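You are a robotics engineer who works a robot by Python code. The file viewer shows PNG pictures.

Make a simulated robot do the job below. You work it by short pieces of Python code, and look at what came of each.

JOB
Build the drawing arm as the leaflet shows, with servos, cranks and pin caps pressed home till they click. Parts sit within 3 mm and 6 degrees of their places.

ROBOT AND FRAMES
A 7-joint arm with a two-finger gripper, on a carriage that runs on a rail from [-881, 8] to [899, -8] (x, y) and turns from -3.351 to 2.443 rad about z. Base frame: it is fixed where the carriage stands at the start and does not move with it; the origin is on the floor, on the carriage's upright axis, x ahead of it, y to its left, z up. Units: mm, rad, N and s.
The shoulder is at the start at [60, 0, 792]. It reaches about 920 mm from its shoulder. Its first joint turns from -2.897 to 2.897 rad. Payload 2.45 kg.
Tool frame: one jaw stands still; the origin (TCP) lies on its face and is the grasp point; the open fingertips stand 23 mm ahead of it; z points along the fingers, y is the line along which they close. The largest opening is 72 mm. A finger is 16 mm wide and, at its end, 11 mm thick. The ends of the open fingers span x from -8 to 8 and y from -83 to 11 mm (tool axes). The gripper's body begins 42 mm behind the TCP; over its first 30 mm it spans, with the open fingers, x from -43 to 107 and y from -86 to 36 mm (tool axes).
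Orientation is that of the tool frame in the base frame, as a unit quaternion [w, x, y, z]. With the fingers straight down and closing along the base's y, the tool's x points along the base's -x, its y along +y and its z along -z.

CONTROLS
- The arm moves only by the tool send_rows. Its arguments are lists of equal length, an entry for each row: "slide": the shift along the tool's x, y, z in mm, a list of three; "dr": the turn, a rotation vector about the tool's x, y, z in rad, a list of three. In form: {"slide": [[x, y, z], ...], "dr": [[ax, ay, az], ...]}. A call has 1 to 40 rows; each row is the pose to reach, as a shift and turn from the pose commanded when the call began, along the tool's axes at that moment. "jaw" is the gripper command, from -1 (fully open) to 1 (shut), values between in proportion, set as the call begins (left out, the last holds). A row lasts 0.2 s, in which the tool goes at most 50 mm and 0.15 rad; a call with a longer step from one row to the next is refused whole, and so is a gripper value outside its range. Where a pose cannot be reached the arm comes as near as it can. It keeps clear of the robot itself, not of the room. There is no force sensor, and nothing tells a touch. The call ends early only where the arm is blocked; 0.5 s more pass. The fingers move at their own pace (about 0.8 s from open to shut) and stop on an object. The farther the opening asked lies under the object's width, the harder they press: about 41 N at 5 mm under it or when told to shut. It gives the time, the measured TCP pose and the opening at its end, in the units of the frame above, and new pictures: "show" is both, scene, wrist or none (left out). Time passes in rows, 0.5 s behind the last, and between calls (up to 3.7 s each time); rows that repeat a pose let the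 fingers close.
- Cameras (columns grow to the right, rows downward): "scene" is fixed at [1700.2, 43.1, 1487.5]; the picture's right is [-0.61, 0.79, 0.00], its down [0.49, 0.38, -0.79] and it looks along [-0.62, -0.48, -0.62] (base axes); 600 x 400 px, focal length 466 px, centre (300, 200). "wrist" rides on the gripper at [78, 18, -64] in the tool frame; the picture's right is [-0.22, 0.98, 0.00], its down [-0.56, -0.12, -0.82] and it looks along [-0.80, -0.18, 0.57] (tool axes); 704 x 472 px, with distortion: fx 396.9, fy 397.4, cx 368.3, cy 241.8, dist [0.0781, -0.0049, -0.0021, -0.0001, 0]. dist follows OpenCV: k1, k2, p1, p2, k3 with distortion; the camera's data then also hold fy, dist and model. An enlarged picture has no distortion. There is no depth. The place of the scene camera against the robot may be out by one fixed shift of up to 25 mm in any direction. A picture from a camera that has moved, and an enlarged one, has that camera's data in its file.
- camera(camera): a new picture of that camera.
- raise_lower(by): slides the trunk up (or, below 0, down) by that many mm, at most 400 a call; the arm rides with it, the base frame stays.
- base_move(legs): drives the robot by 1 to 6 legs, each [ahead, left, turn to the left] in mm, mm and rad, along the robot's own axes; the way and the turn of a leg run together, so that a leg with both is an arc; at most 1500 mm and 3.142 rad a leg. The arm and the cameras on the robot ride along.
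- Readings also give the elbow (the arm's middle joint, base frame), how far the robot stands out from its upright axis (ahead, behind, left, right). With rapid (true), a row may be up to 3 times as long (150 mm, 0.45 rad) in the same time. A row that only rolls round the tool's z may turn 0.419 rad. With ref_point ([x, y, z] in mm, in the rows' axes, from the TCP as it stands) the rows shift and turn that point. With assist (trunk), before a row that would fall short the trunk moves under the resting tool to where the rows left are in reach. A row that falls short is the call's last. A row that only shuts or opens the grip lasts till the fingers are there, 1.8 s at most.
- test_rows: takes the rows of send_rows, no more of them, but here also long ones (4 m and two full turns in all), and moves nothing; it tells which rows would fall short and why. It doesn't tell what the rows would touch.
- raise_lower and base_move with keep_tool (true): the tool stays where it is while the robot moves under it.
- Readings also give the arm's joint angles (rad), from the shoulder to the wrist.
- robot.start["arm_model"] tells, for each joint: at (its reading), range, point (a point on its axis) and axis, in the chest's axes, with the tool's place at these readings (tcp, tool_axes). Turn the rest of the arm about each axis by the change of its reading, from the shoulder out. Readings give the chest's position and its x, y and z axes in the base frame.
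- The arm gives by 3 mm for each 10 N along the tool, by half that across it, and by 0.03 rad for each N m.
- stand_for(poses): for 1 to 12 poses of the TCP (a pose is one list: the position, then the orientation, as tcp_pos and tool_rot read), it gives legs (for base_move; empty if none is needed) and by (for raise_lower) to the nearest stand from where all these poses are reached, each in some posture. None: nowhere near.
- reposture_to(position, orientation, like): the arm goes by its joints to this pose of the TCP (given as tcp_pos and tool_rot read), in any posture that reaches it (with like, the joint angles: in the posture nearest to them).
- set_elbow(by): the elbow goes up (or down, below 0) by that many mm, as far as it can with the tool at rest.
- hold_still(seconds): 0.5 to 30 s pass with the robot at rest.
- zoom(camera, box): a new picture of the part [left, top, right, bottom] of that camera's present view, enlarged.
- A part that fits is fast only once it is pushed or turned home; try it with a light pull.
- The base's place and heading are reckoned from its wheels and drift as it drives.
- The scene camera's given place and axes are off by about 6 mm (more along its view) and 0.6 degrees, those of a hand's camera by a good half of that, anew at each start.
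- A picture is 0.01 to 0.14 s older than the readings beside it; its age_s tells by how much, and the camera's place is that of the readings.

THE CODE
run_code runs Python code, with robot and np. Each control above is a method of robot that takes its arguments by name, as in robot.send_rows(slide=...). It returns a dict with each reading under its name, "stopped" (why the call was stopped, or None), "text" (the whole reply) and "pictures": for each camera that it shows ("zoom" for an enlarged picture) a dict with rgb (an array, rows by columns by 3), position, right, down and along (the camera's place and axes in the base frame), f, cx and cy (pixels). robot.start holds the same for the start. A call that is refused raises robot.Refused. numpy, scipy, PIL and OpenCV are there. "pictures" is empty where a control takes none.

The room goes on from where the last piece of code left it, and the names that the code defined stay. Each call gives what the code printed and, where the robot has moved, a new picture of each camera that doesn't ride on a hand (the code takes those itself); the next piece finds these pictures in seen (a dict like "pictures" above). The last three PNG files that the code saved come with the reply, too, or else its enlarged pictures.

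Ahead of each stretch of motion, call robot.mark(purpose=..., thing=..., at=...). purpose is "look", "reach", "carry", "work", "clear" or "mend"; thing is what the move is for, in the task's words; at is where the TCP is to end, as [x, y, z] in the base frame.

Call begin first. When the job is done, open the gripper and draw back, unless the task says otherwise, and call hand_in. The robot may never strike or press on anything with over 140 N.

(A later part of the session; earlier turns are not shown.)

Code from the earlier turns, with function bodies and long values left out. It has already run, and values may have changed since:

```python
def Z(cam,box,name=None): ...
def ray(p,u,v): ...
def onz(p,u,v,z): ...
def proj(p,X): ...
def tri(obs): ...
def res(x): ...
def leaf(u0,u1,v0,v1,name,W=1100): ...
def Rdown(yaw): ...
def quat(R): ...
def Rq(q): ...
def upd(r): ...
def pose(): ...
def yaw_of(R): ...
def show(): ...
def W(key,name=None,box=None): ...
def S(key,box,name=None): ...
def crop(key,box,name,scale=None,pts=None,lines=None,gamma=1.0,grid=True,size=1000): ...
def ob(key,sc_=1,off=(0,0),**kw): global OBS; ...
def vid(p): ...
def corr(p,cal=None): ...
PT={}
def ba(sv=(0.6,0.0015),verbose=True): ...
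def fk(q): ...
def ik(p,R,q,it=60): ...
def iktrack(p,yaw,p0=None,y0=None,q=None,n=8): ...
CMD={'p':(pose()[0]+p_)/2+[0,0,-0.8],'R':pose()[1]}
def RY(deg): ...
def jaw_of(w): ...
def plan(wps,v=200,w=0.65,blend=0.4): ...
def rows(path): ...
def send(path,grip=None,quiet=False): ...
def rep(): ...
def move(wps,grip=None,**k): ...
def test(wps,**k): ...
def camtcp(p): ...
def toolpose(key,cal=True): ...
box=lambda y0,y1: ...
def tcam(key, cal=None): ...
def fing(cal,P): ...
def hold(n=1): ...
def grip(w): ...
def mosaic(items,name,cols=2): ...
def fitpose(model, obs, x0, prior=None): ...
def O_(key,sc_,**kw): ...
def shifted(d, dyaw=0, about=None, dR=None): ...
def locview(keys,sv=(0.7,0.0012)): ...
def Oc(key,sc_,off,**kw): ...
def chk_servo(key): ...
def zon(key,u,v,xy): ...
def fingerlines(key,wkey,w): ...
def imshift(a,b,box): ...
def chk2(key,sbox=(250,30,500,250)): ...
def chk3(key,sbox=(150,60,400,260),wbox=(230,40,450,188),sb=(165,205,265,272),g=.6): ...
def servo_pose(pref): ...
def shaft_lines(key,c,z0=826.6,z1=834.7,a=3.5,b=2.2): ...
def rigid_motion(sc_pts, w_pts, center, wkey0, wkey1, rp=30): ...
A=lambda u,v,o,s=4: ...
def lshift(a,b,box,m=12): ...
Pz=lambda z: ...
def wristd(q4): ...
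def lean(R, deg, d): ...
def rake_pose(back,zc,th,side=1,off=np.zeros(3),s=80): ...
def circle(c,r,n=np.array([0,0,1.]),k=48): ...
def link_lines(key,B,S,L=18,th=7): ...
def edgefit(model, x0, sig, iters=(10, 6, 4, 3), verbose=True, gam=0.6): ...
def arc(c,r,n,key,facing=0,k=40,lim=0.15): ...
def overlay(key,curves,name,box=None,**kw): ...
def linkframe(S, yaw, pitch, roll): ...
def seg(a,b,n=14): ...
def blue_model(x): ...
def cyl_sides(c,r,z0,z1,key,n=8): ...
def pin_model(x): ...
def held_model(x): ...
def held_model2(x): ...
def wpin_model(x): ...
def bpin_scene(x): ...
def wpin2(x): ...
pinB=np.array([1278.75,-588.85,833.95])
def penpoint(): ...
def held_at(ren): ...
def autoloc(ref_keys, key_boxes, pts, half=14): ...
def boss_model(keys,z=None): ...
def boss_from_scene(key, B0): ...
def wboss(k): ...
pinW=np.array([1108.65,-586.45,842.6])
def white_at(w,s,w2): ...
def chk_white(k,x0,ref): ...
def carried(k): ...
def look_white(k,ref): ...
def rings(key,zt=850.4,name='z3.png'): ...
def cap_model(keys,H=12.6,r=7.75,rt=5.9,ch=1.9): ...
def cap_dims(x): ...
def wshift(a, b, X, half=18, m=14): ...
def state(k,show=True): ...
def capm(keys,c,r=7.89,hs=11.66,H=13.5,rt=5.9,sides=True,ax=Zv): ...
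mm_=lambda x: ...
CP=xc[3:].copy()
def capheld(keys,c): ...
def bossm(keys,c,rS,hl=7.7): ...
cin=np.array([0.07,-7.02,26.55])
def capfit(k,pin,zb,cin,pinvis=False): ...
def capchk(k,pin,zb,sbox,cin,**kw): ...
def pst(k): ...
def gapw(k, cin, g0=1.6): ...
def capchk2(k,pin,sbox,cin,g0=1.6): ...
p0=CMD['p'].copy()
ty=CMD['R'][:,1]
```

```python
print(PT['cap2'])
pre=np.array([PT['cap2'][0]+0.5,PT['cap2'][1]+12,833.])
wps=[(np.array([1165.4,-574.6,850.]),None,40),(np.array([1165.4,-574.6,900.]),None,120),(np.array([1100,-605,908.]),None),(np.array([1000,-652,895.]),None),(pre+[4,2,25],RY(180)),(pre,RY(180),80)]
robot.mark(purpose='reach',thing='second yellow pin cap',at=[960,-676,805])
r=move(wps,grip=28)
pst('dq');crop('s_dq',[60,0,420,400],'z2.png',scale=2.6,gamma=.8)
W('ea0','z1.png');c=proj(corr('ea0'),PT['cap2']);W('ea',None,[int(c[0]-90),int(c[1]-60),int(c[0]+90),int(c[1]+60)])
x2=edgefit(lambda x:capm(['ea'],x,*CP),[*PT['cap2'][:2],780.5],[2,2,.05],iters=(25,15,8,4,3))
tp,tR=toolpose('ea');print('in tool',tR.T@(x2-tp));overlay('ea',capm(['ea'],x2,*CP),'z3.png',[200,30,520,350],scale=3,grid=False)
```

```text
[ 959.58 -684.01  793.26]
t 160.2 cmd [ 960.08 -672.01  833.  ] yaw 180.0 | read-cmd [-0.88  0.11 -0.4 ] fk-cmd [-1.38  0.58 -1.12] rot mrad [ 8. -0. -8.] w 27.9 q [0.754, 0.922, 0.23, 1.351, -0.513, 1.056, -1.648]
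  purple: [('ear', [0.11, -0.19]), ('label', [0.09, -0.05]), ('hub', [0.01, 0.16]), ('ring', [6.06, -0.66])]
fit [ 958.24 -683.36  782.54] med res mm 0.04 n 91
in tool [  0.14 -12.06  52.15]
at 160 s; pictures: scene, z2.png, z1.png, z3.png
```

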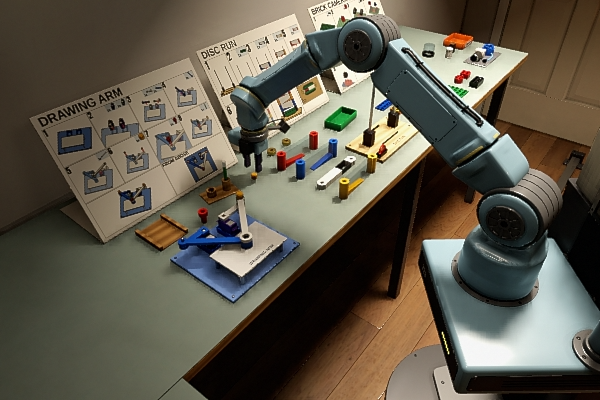

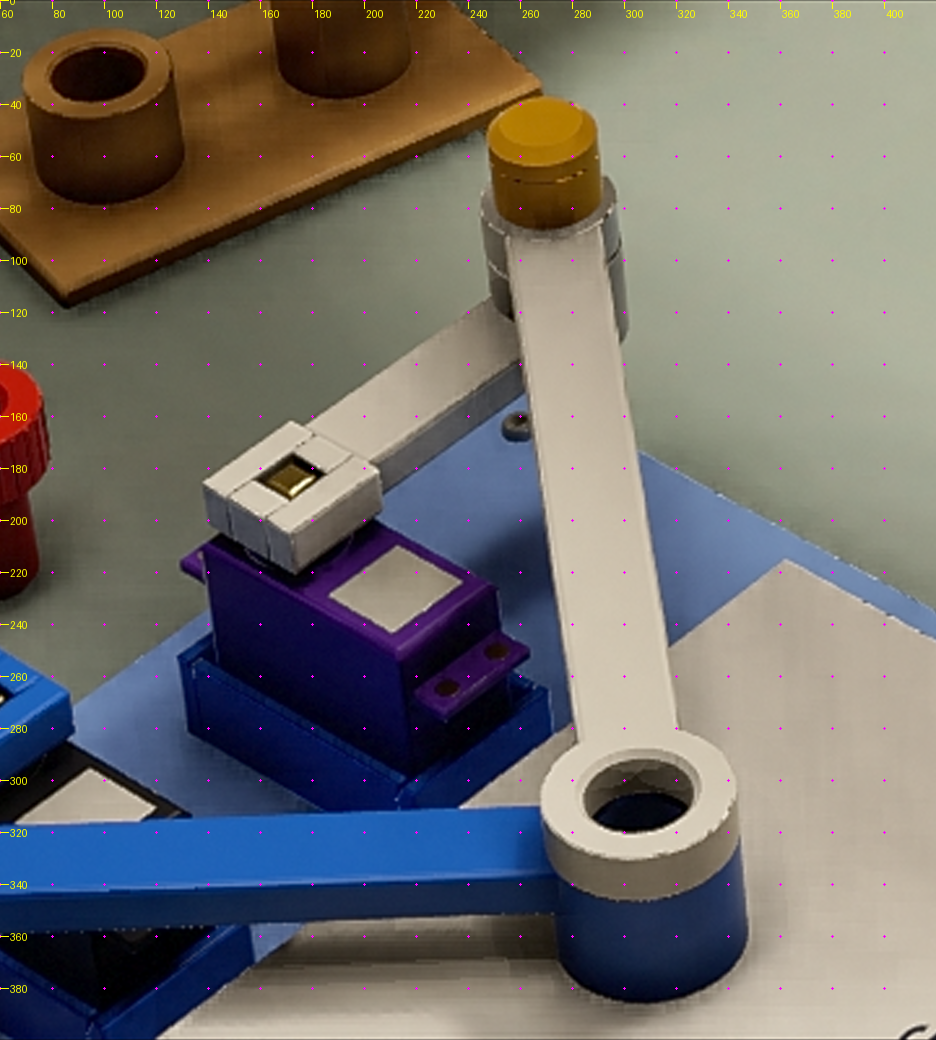

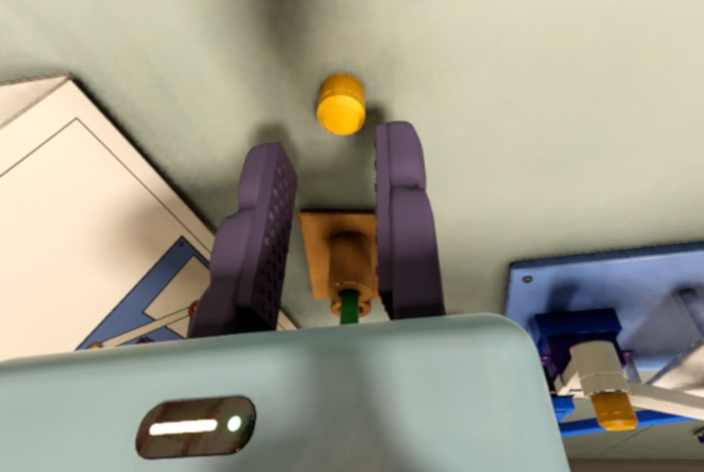

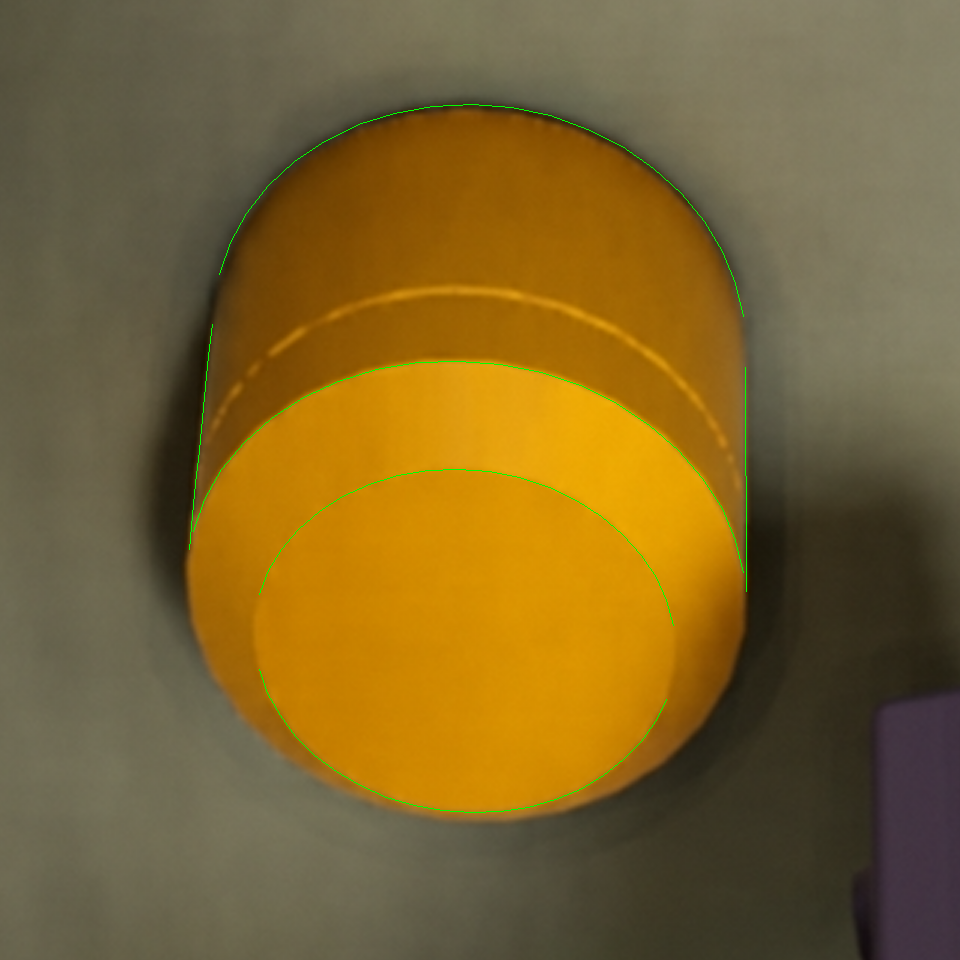

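```python
ty=CMD['R'][:,1];tx=CMD['R'][:,0]
g=CMD['p']-3.4*ty+0.0*tx;g[2]=806.6
r=move([(g+[0,0,12],None,80),(g,None,50)])
r=grip(9)
W('eg0');tp,tR=toolpose('eg0');W('eg','z2.png',[260,90,440,210])
c=edgefit(lambda x:capheld(['eg'],x),tp+tR@cin,[1.5,1.5,1.5],iters=(15,8,4,3));cin2=tR.T@(c-tp);print('cap in tool',cin2)
overlay('eg',capheld(['eg'],c),'z1.png',[150,60,550,460],scale=2,grid=False,gamma=.6)
R2=RY(228);hb=np.array([*pinB[:2],851.3+4.5])-R2@cin2+[0.3,-0.3,-0.8];print(hb)
wps=[(g+[0,0,30],None,100),(np.array([1000,-648,880.]),RY(186)),(np.array([1100,-625,910.]),RY(202)),(np.array([1230,-595,900.]),RY(222)),(hb+[-6,0,7],R2),(hb,R2,50)]
test(wps)
```

```text
t 161.5 cmd [ 960.08 -675.41  806.6 ] yaw 180.0 | read-cmd [-1.58  0.51 -0.4 ] fk-cmd [-2.45  0.   -0.75] rot mrad [ 8. -0. -8.] w 27.9 q [0.752, 0.969, 0.225, 1.339, -0.51, 1.012, -1.63]
t 162.7 cmd [ 960.08 -675.41  806.6 ] yaw 180.0 | read-cmd [-1.68  0.51 -0.4 ] fk-cmd [-1.86  0.24 -0.62] rot mrad [ 6. -2.  0.] w 14.8 q [0.752, 0.969, 0.227, 1.339, -0.513, 1.014, -1.637]
fit [ 958.28 -681.09  781.28] med res mm 0.03 n 64
cap in tool [-1.04 -7.02 25.86]
[1273.14 -585.22  880.86]
every row is in reach
at 163 s; pictures: scene, z2.png, z1.png
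```

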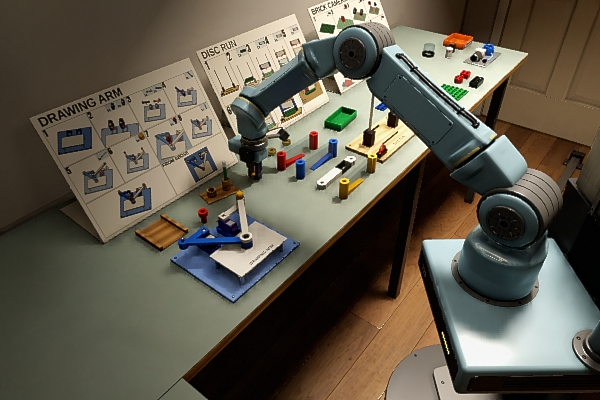

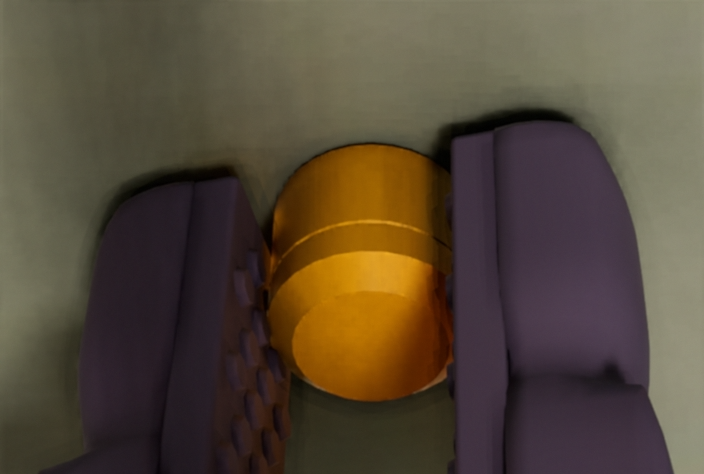

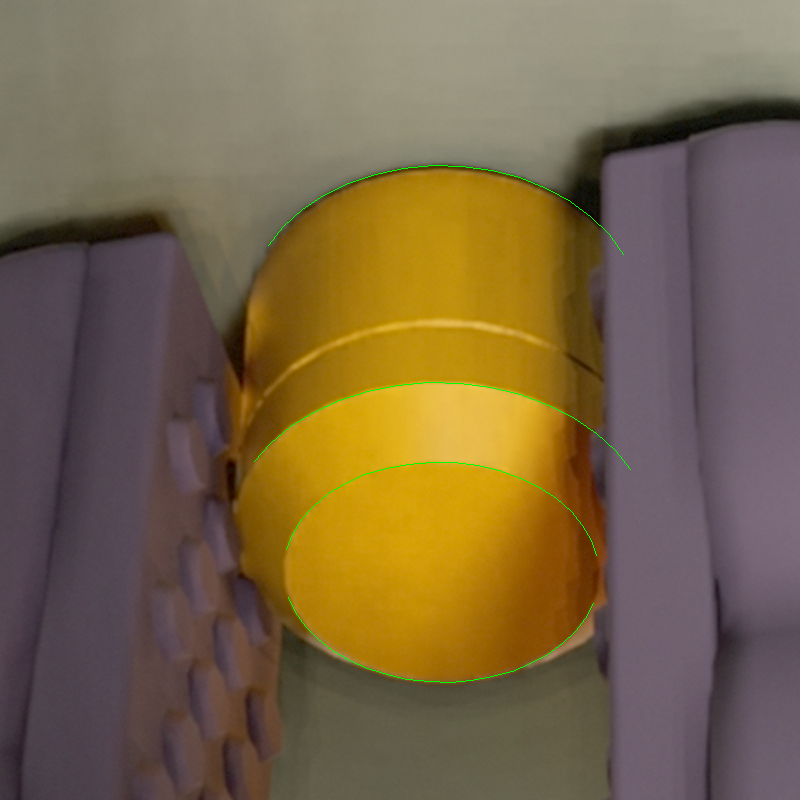

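```python
robot.mark(purpose='carry',thing='second yellow pin cap onto the blue crank pin',at=[1273,-585,869])
r=move(wps)
q=proj(corr(seen['scene']|{'cam':'scene'}),[*pinB[:2],852]);print(q);sbB=[int(q[0]-30),int(q[1]-20),int(q[0]+30),int(q[1]+20)]
W('eh0');cc=proj(corr('eh0'),[*pinB[:2],853]);W('eh','z3.png',[int(cc[0]-105),int(cc[1]-70),int(cc[0]+105),int(cc[1]+70)]);S('s_eh',sbB)
res=capfit('eh',pinB,841.9,cin2,pinvis=True)
```

```text
t 165.8 cmd [1273.14 -585.22  880.86] yaw -132.0 | read-cmd [-1.24  1.22  3.04] fk-cmd [-1.37  0.7   2.09] rot mrad [-1. -3. -4.] w 14.8 q [0.326, 0.904, 0.435, 1.271, -0.73, 1.229, -1.922]
[181.94 237.56]
eh cap [1277.82 -588.84  857.11] boss [1279.59 -588.46  841.9 ] cap-boss [-1.78 -0.38 15.21] tool axes [  1.42   1.05 -15.21]
s_eh cap [1279.34 -586.91  857.11] boss [1278.43 -589.4   841.9 ] cap-boss [ 0.91  2.49 15.21] tool axes [ -2.51   0.98 -15.2 ]
at 166 s; pictures: scene, z3.png, z1.png, z2.png
```

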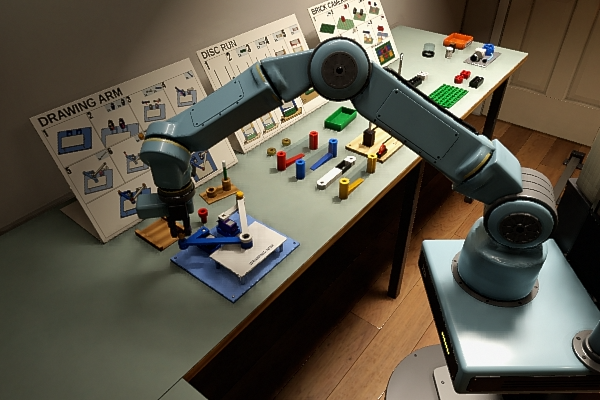

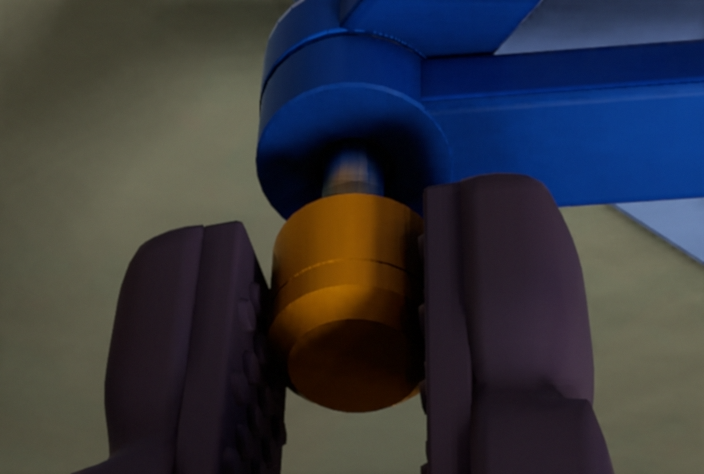

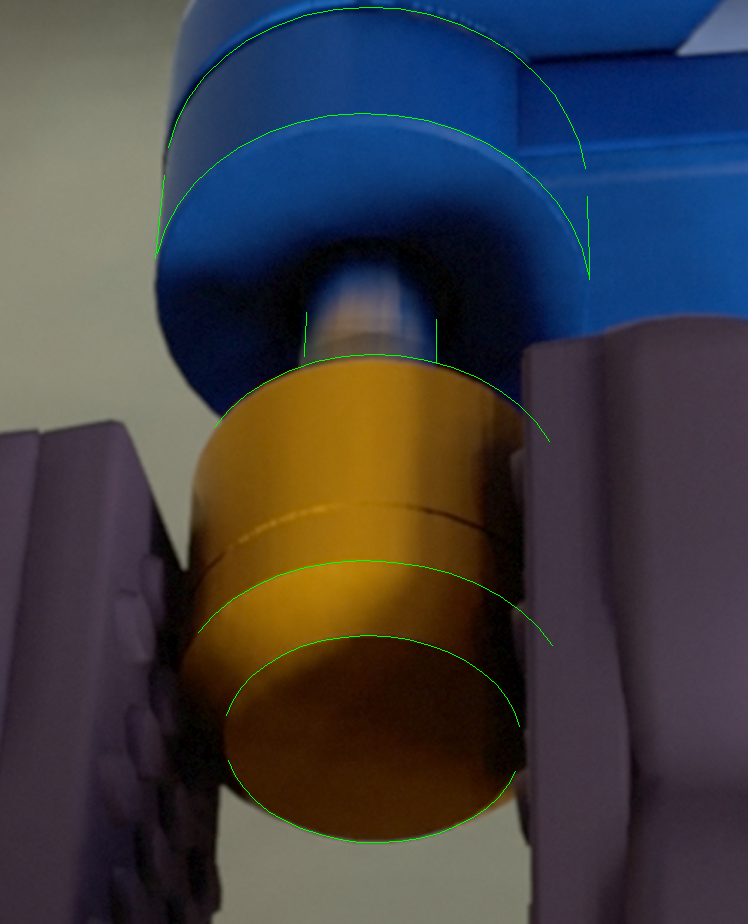

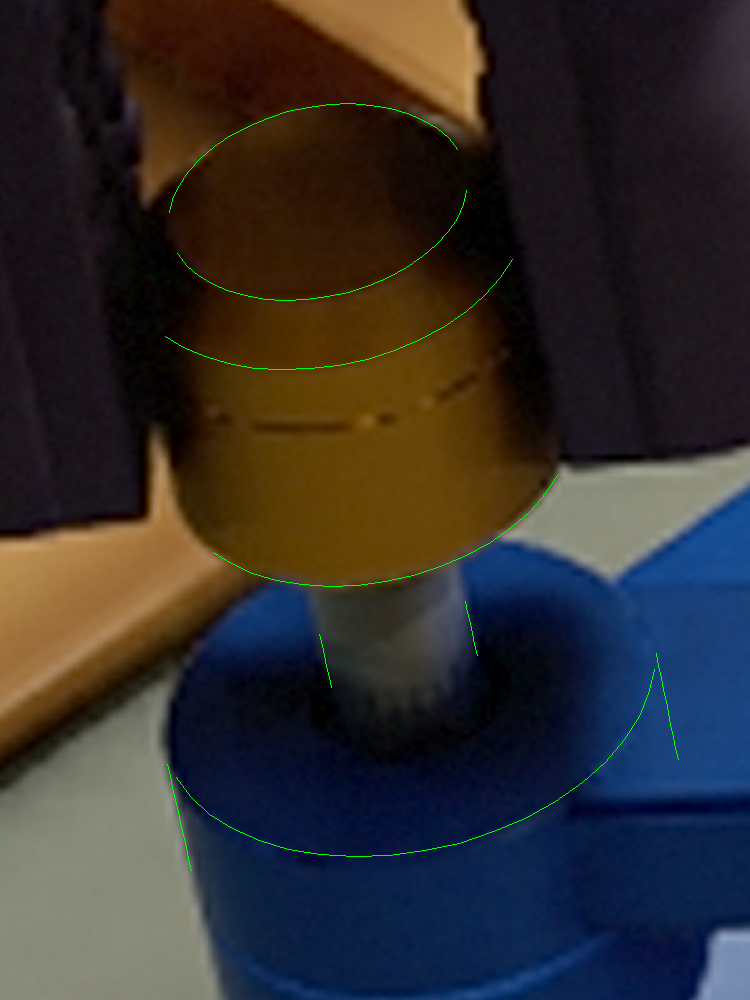

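```python
def solve2(k,res):
    tp,tR=toolpose(k);P=tp+tR@cin2;sl=[]
    for kk in(k,'s_'+k):
        v=corr(kk)['position']-P;sl.append(v[:2]/v[2])
    dd=sl[0]-sl[1];d=((res[0]-res[1])[:2]@dd)/(dd@dd)
    o=[res[i][:2]-sl[i]*d for i in(0,1)];print('gap %.2f'%(res[0][2]-d),'offset (base)',o[0],o[1]);return (o[0]+o[1])/2,res[0][2]-d
solve2('eh',res)
r=move([(CMD['p']+[0.7,-0.5,-3.0],None,15)])
res=capchk('ei',pinB,841.9,sbB,cin2);o,gp=solve2('ei',res)
```

```text
gap 13.26 offset (base) [-0.29  0.57] [-0.32  0.61]
t 166.9 cmd [1273.84 -585.72  877.86] yaw -132.0 | read-cmd [-0.54 -0.48  1.24] fk-cmd [-1.5  -0.1   0.69] rot mrad [-1. -3. -6.] w 14.8 q [0.326, 0.913, 0.435, 1.267, -0.73, 1.223, -1.92]
ei cap [1278.16 -589.06  853.07] boss [1278.77 -587.64  841.9 ] cap-boss [-0.61 -1.42 11.17] tool axes [  1.43  -0.49 -11.17]
s_ei cap [1280.14 -588.17  853.07] boss [1278.5  -589.29  841.9 ] cap-boss [ 1.64  1.12 11.17] tool axes [ -1.97  -0.45 -11.17]
gap 9.48 offset (base) [ 0.68 -0.6 ] [ 0.58 -0.5 ]
at 167 s; pictures: scene, z1.png, z2.png
```

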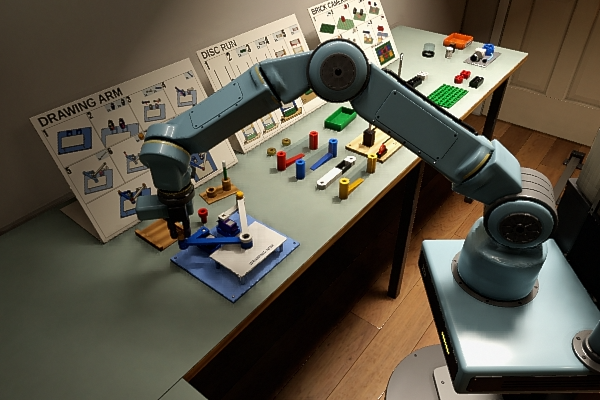

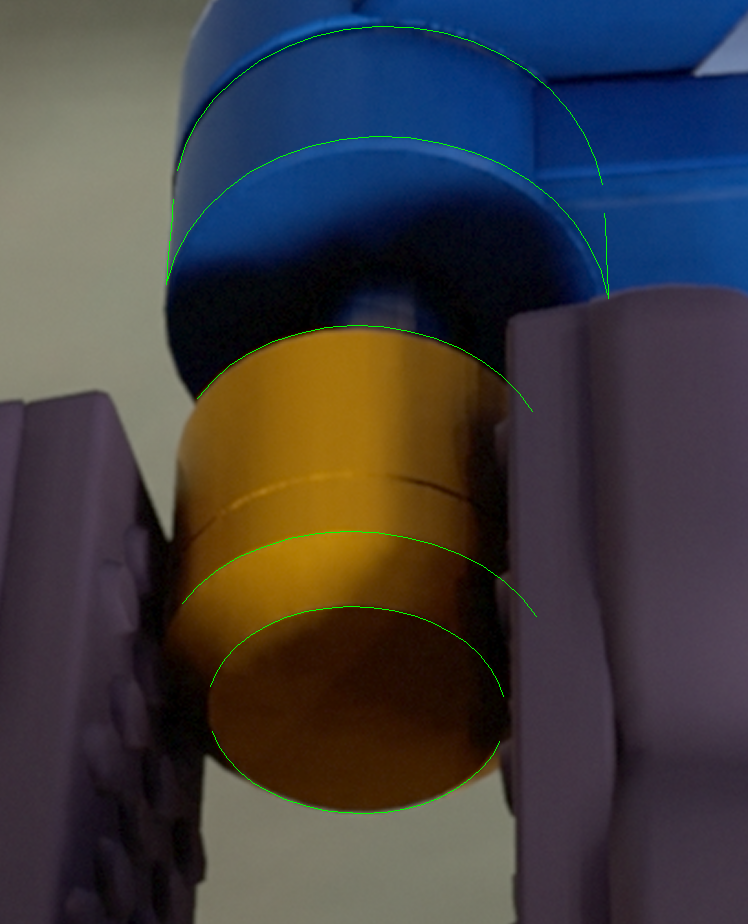

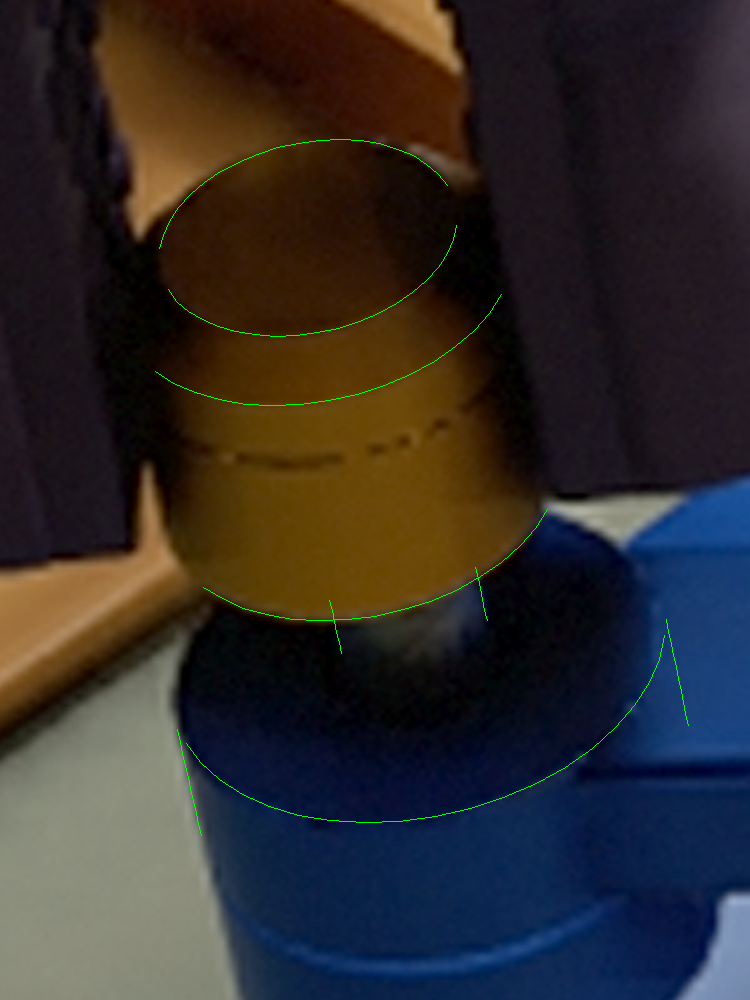

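```python
def bst(k):
    S('s_'+k,[165,205,265,272])
    print('  black:',[(nm,wshift('s_poL','s_'+k,X,h_)[0].tolist()) for nm,X,h_ in(('label',PT['K1']+[3,3,0],12),('hub',PT['KS'],20),('ring',np.array([1195,-491,830]),30))])
def capchk2(k,pin,sbox,cin,g0=1.6):
    W(k+'0');tp,tR=toolpose(k+'0');cc=proj(corr(k+'0'),tp+tR@cin);W(k,None,[int(cc[0]-90),int(cc[1]-60),int(cc[0]+90),int(cc[1]+60)]);S('s_'+k,sbox)
    x,c,m_=gapw(k,cin,g0);print('gap',x,'cap in tool',tR.T@(c-tp))
    overlay(k,m_,'z1.png',[150,60,550,460],scale=2,grid=False,gamma=.5);crop('s_'+k,[200,100,400,300],'z2.png',scale=4,gamma=.45)
p0=CMD['p'].copy()
r=move([(p0+[-0.45,0.4,-0.6],None,6),(p0+[-0.45,0.4,-6.8],None,15)])
capchk2('ej',pinB,sbB,cin2,2.8);bst('ej2')
```

```text
t 168.0 cmd [1273.39 -585.32  871.06] yaw -132.0 | read-cmd [-2.59  0.32  0.84] fk-cmd [-1.58  0.61  2.38] rot mrad [-1. -3. -6.] w 14.8 q [0.326, 0.916, 0.433, 1.278, -0.728, 1.206, -1.909]
gap [ 2.79 -0.46] cap in tool [-1.04 -6.81 25.87]
  black: [('label', [-0.04, 0.03]), ('hub', [-0.0, -0.02]), ('ring', [6.29, -0.78])]
at 168 s; pictures: scene, z1.png, z2.png
```

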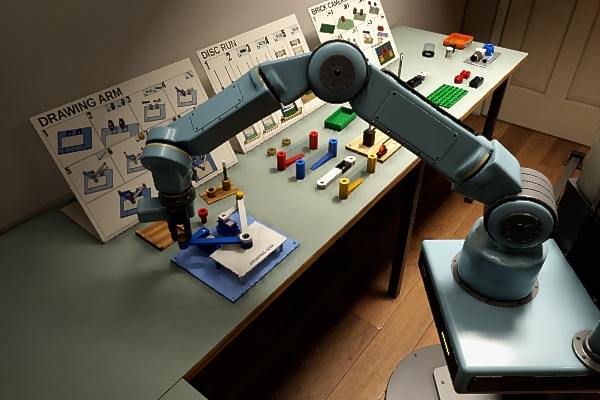

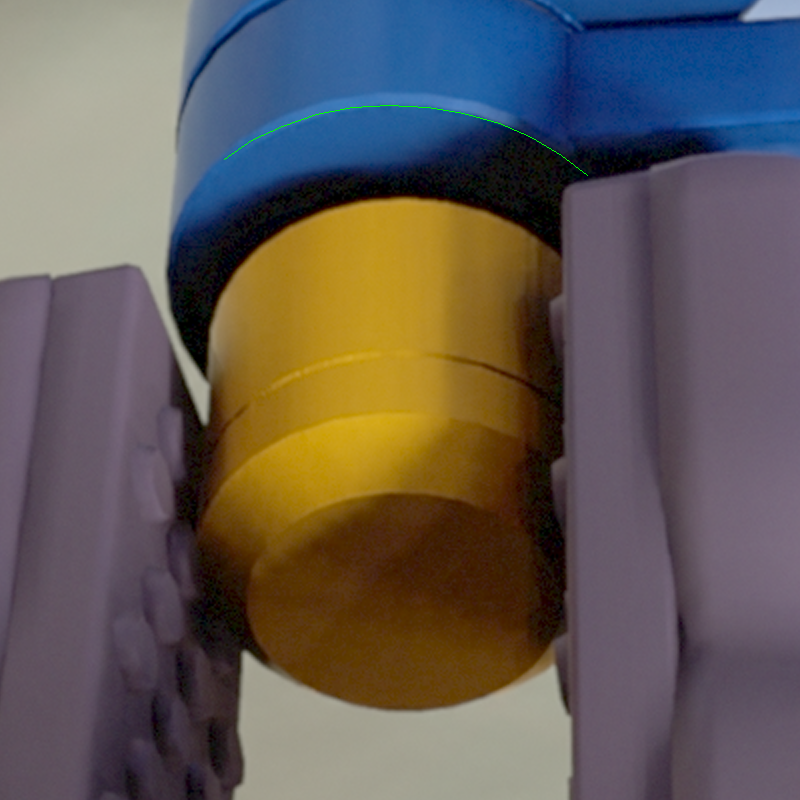

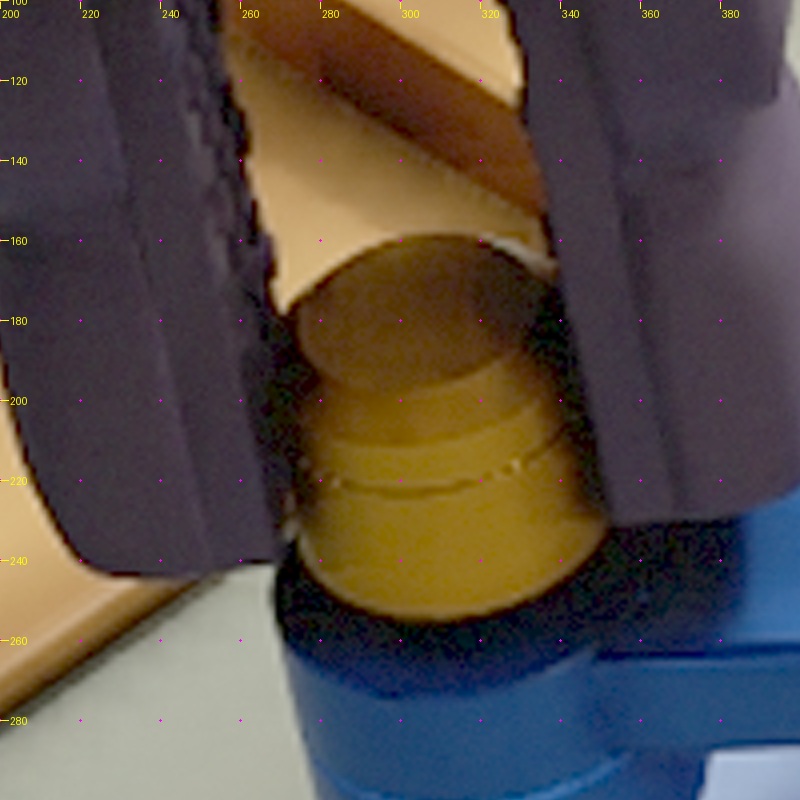

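```python
robot.mark(purpose='work',thing='second yellow pin cap, press home',at=[1272,-585,863])
pN=CMD['p'].copy()
r=move([(pN+[-0.2,0,-2.0],None,8),(pN+[-1.7,0,-8.0],None,8)])
capchk2('ek',pinB,sbB,cin2,1.0);bst('ek2')
```

```text
t 169.6 cmd [1271.69 -585.32  863.06] yaw -132.0 | read-cmd [2.01 0.02 4.94] fk-cmd [ 1.1  -0.97  5.3 ] rot mrad [-0. -9. -2.] w 14.8 q [0.326, 0.927, 0.433, 1.272, -0.726, 1.199, -1.911]
gap [ 0.1  -0.12] cap in tool [-0.99 -6.8  25.86]
  black: [('label', [-2.6, 0.82]), ('hub', [-3.78, 2.0]), ('ring', [1.01, -0.76])]
at 170 s; pictures: scene, z1.png, z2.png
```

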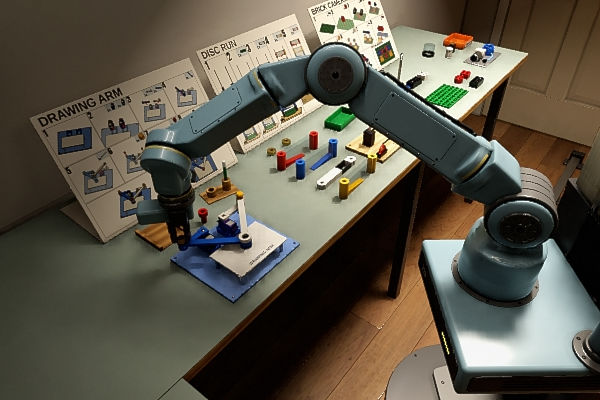

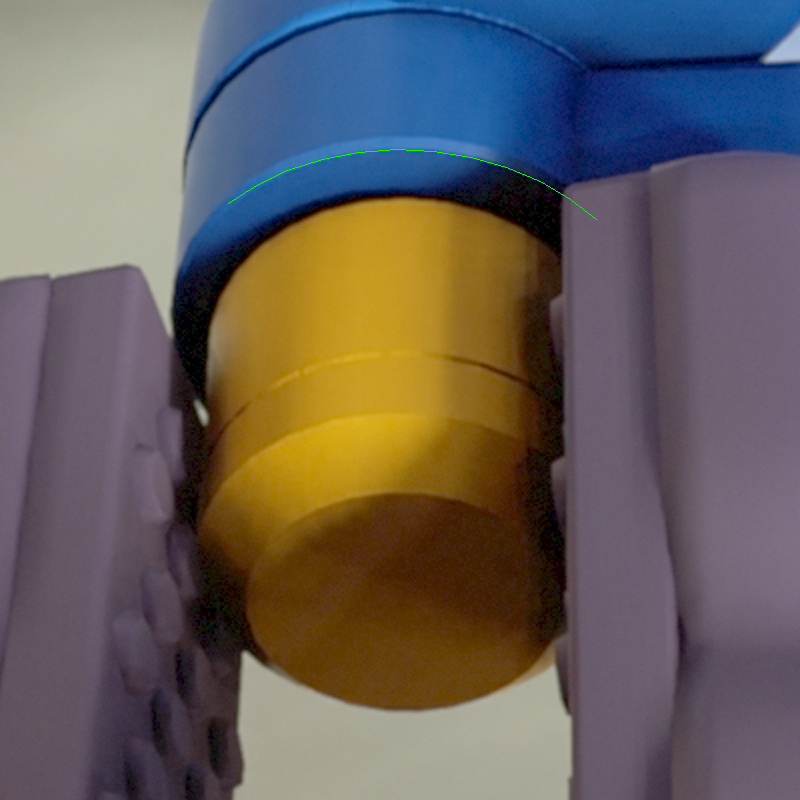

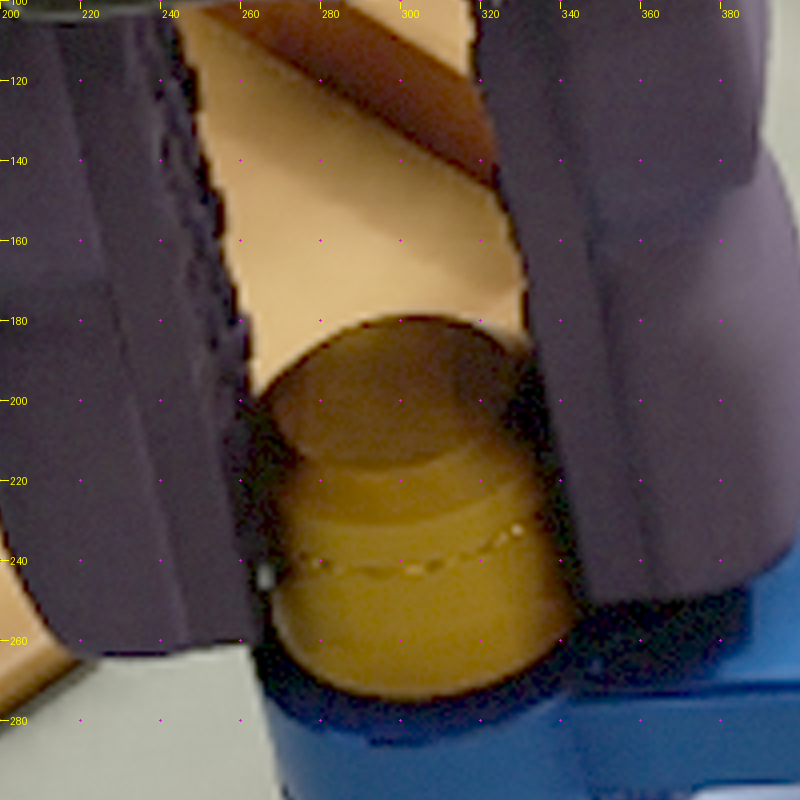

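```python
robot.mark(purpose='work',thing='second yellow pin cap, light pull',at=[1273,-585,870])
r=move([(pN+[0.0,0,-1.5],None,12)])
capchk2('el',pinB,sbB,cin2,0.5);bst('el2');crop('s_el2',[40,60,560,400],'z3.png',scale=2,gamma=.7);
```

```text
t 170.8 cmd [1273.39 -585.32  869.56] yaw -132.0 | read-cmd [-0.79 -1.18  0.54] fk-cmd [-1.63 -0.89  0.95] rot mrad [ 3. -3. -6.] w 14.8 q [0.323, 0.925, 0.429, 1.267, -0.73, 1.215, -1.916]
gap [ 0.46 -0.34] cap in tool [-1.04 -6.92 25.87]
  black: [('label', [-0.87, 0.16]), ('hub', [-0.62, 0.39]), ('ring', [2.23, -0.28])]
at 171 s; pictures: scene, z1.png, z2.png, z3.png
```

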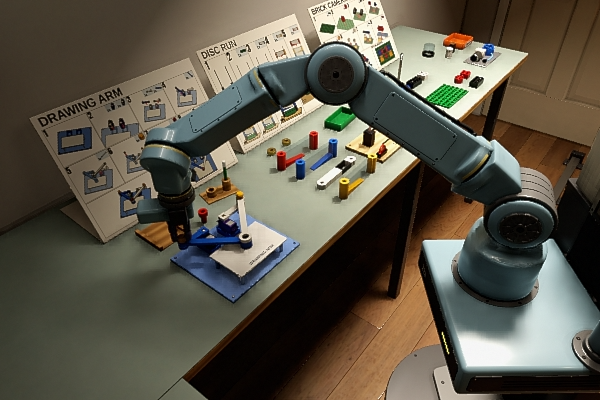

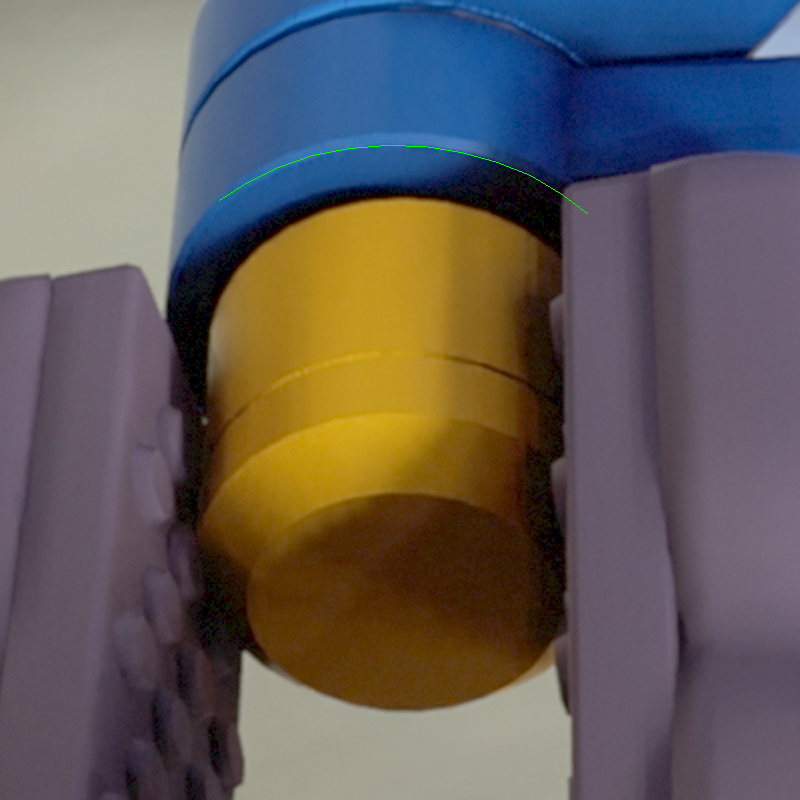

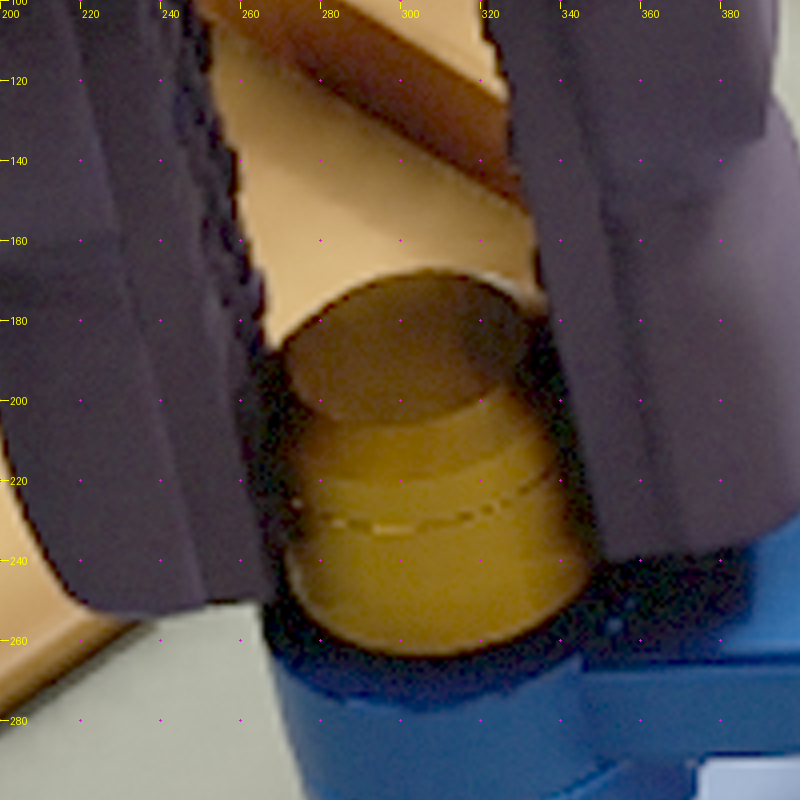

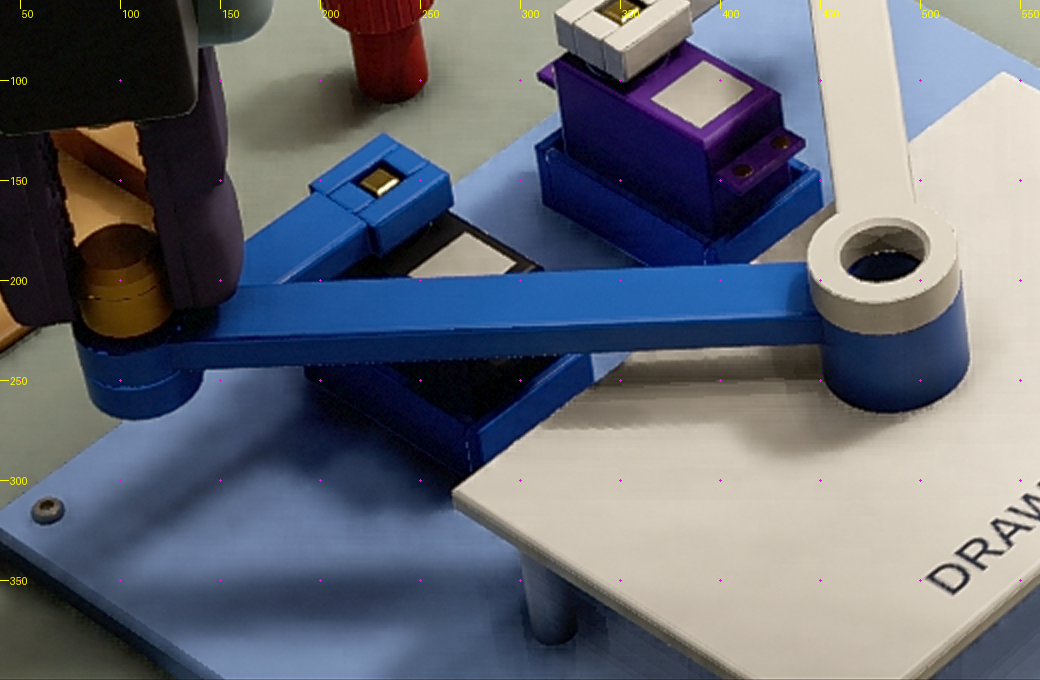

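```python
r=move([(pN+[-0.2,0,0.1],None,8)])
capchk2('em',pinB,sbB,cin2,1.0);bst('em2')
```

```text
t 171.9 cmd [1273.19 -585.32  871.16] yaw -132.0 | read-cmd [-1.99 -0.88  1.74] fk-cmd [-1.91 -1.04  1.97] rot mrad [ 3. -3. -6.] w 14.8 q [0.325, 0.922, 0.431, 1.265, -0.73, 1.222, -1.922]
gap [ 2.03 -0.23] cap in tool [-1.03 -6.92 25.87]
  black: [('label', [-0.08, 0.05]), ('hub', [0.01, -0.07]), ('ring', [2.63, -0.3])]
at 172 s; pictures: scene, z1.png, z2.png
```

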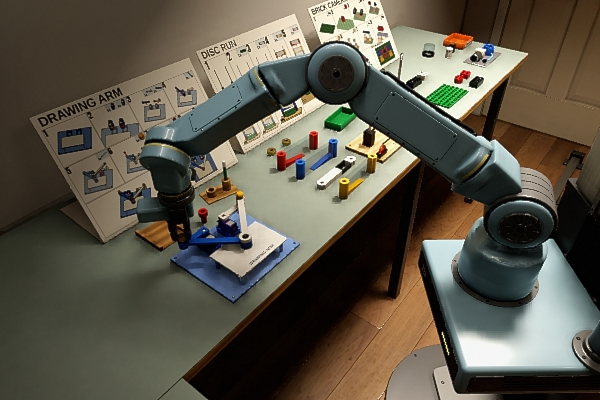

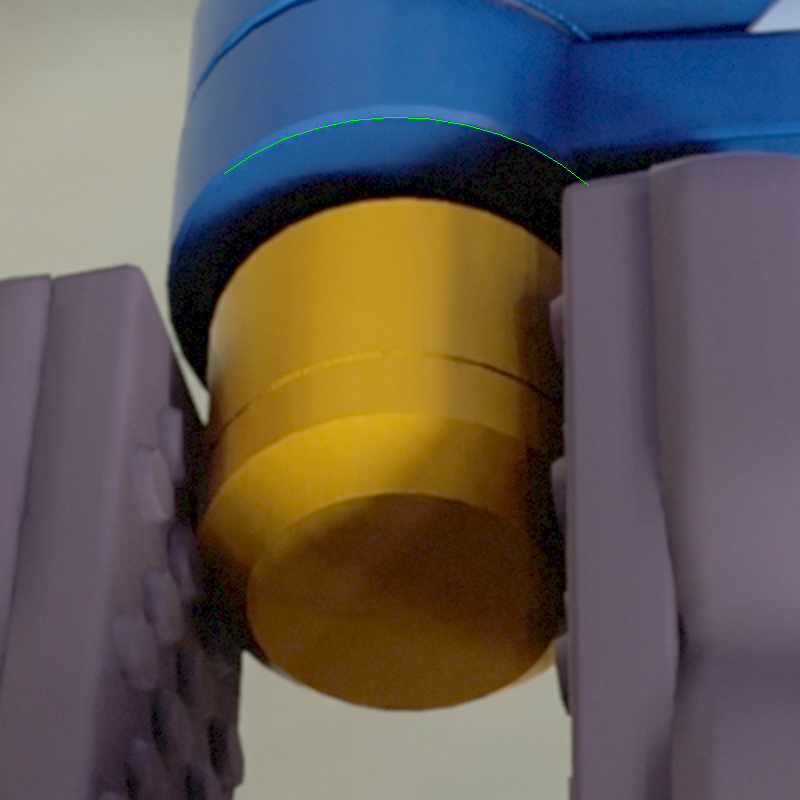

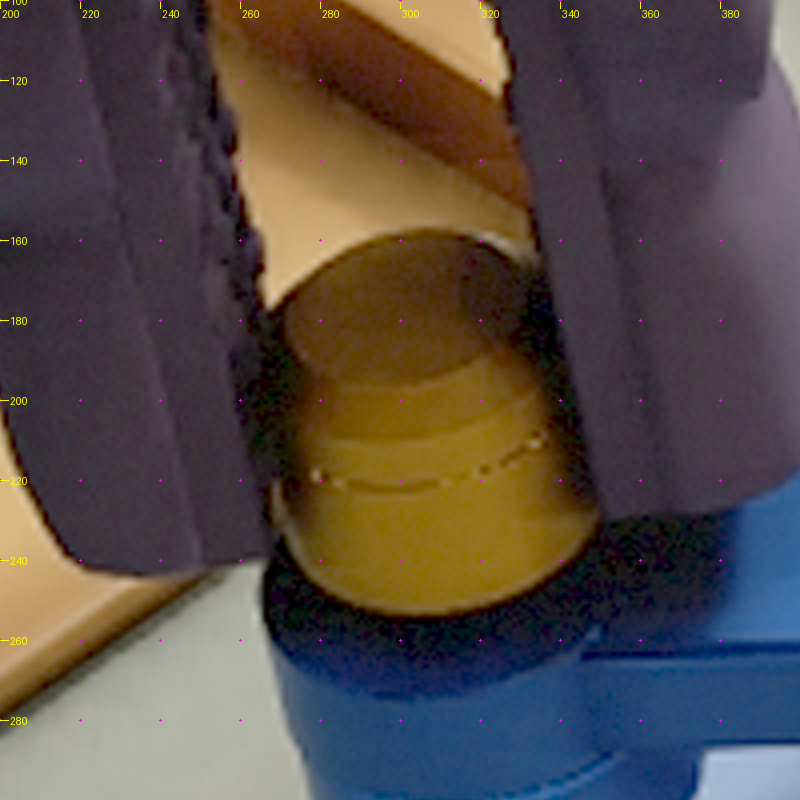

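```python
robot.mark(purpose='work',thing='second yellow pin cap, press home',at=[1270,-585,860])
r=move([(pN+[-0.3,0.2,-2.0],None,10),(pN+[-3.2,0.3,-10.8],None,10)])
capchk2('en',pinB,sbB,cin2,0.0);bst('en2')
```

```text
t 173.6 cmd [1270.19 -585.02  860.26] yaw -132.0 | read-cmd [ 3.81 -0.08  7.54] fk-cmd [ 1.86 -1.43  7.  ] rot mrad [  0. -11.  -2.] w 14.8 q [0.328, 0.927, 0.433, 1.276, -0.724, 1.192, -1.909]
gap [-0.21 -0.34] cap in tool [-0.99 -6.78 25.86]
  black: [('label', [-1.73, 0.55]), ('hub', [-2.37, 1.05]), ('ring', [0.43, -1.18])]
at 174 s; pictures: scene, z1.png, z2.png
```

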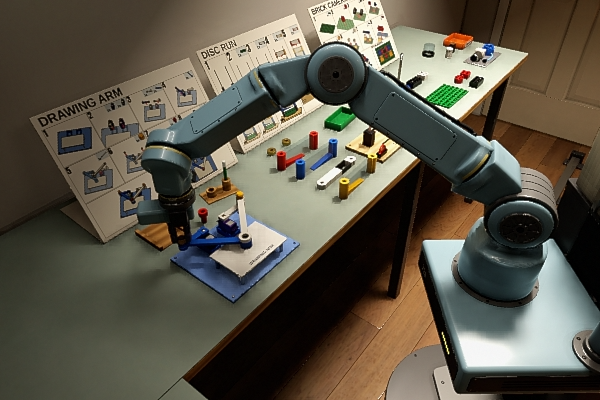

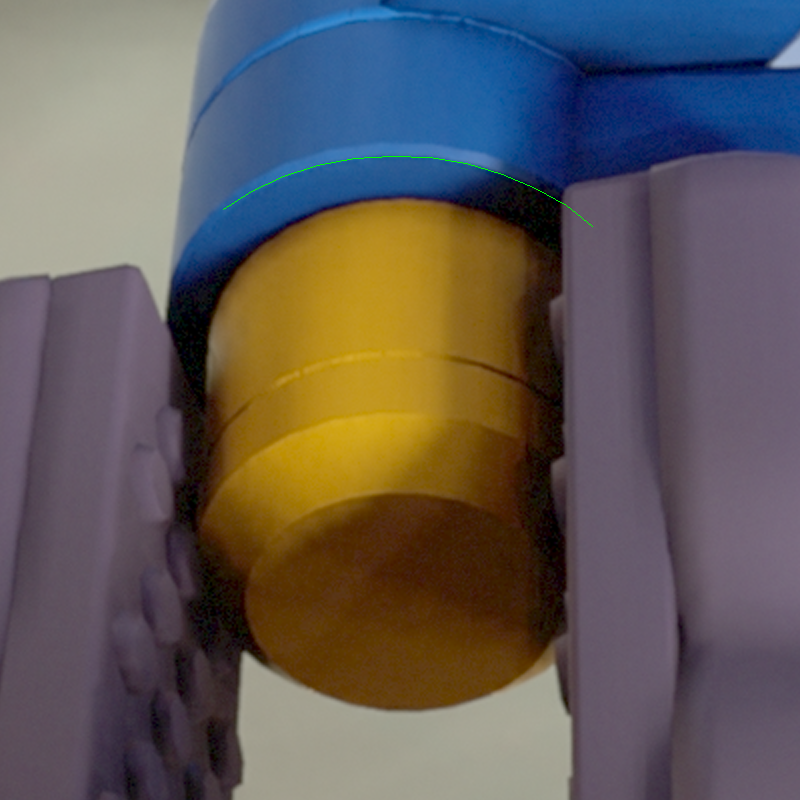

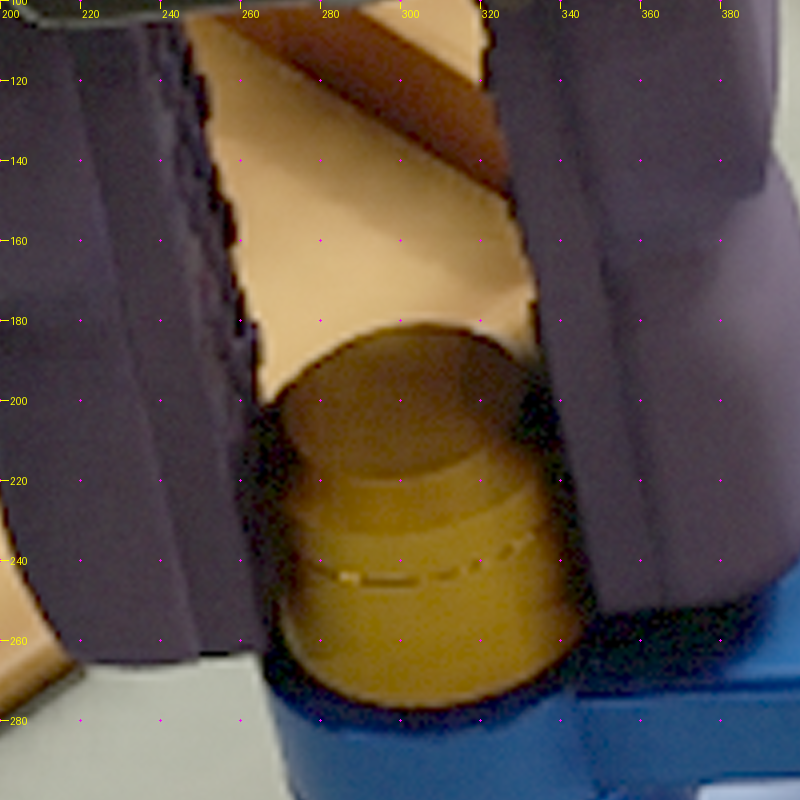

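```python
robot.mark(purpose='work',thing='second yellow pin cap, light pull',at=[1273,-585,869])
r=move([(pN+[-0.1,0.3,-1.8],None,12)])
capchk2('eo',pinB,sbB,cin2,0.0);bst('eo2')
```

```text
t 175.1 cmd [1273.29 -585.02  869.26] yaw -132.0 | read-cmd [-1.79 -1.08  0.84] fk-cmd [-1.79 -1.05  1.14] rot mrad [ 6.  1. -6.] w 14.8 q [0.323, 0.925, 0.428, 1.267, -0.728, 1.216, -1.918]
gap [-0.36 -0.38] cap in tool [-1.04 -6.89 25.87]
  black: [('label', [-0.18, -0.25]), ('hub', [0.34, -0.7]), ('ring', [3.31, -0.28])]
at 175 s; pictures: scene, z1.png, z2.png
```

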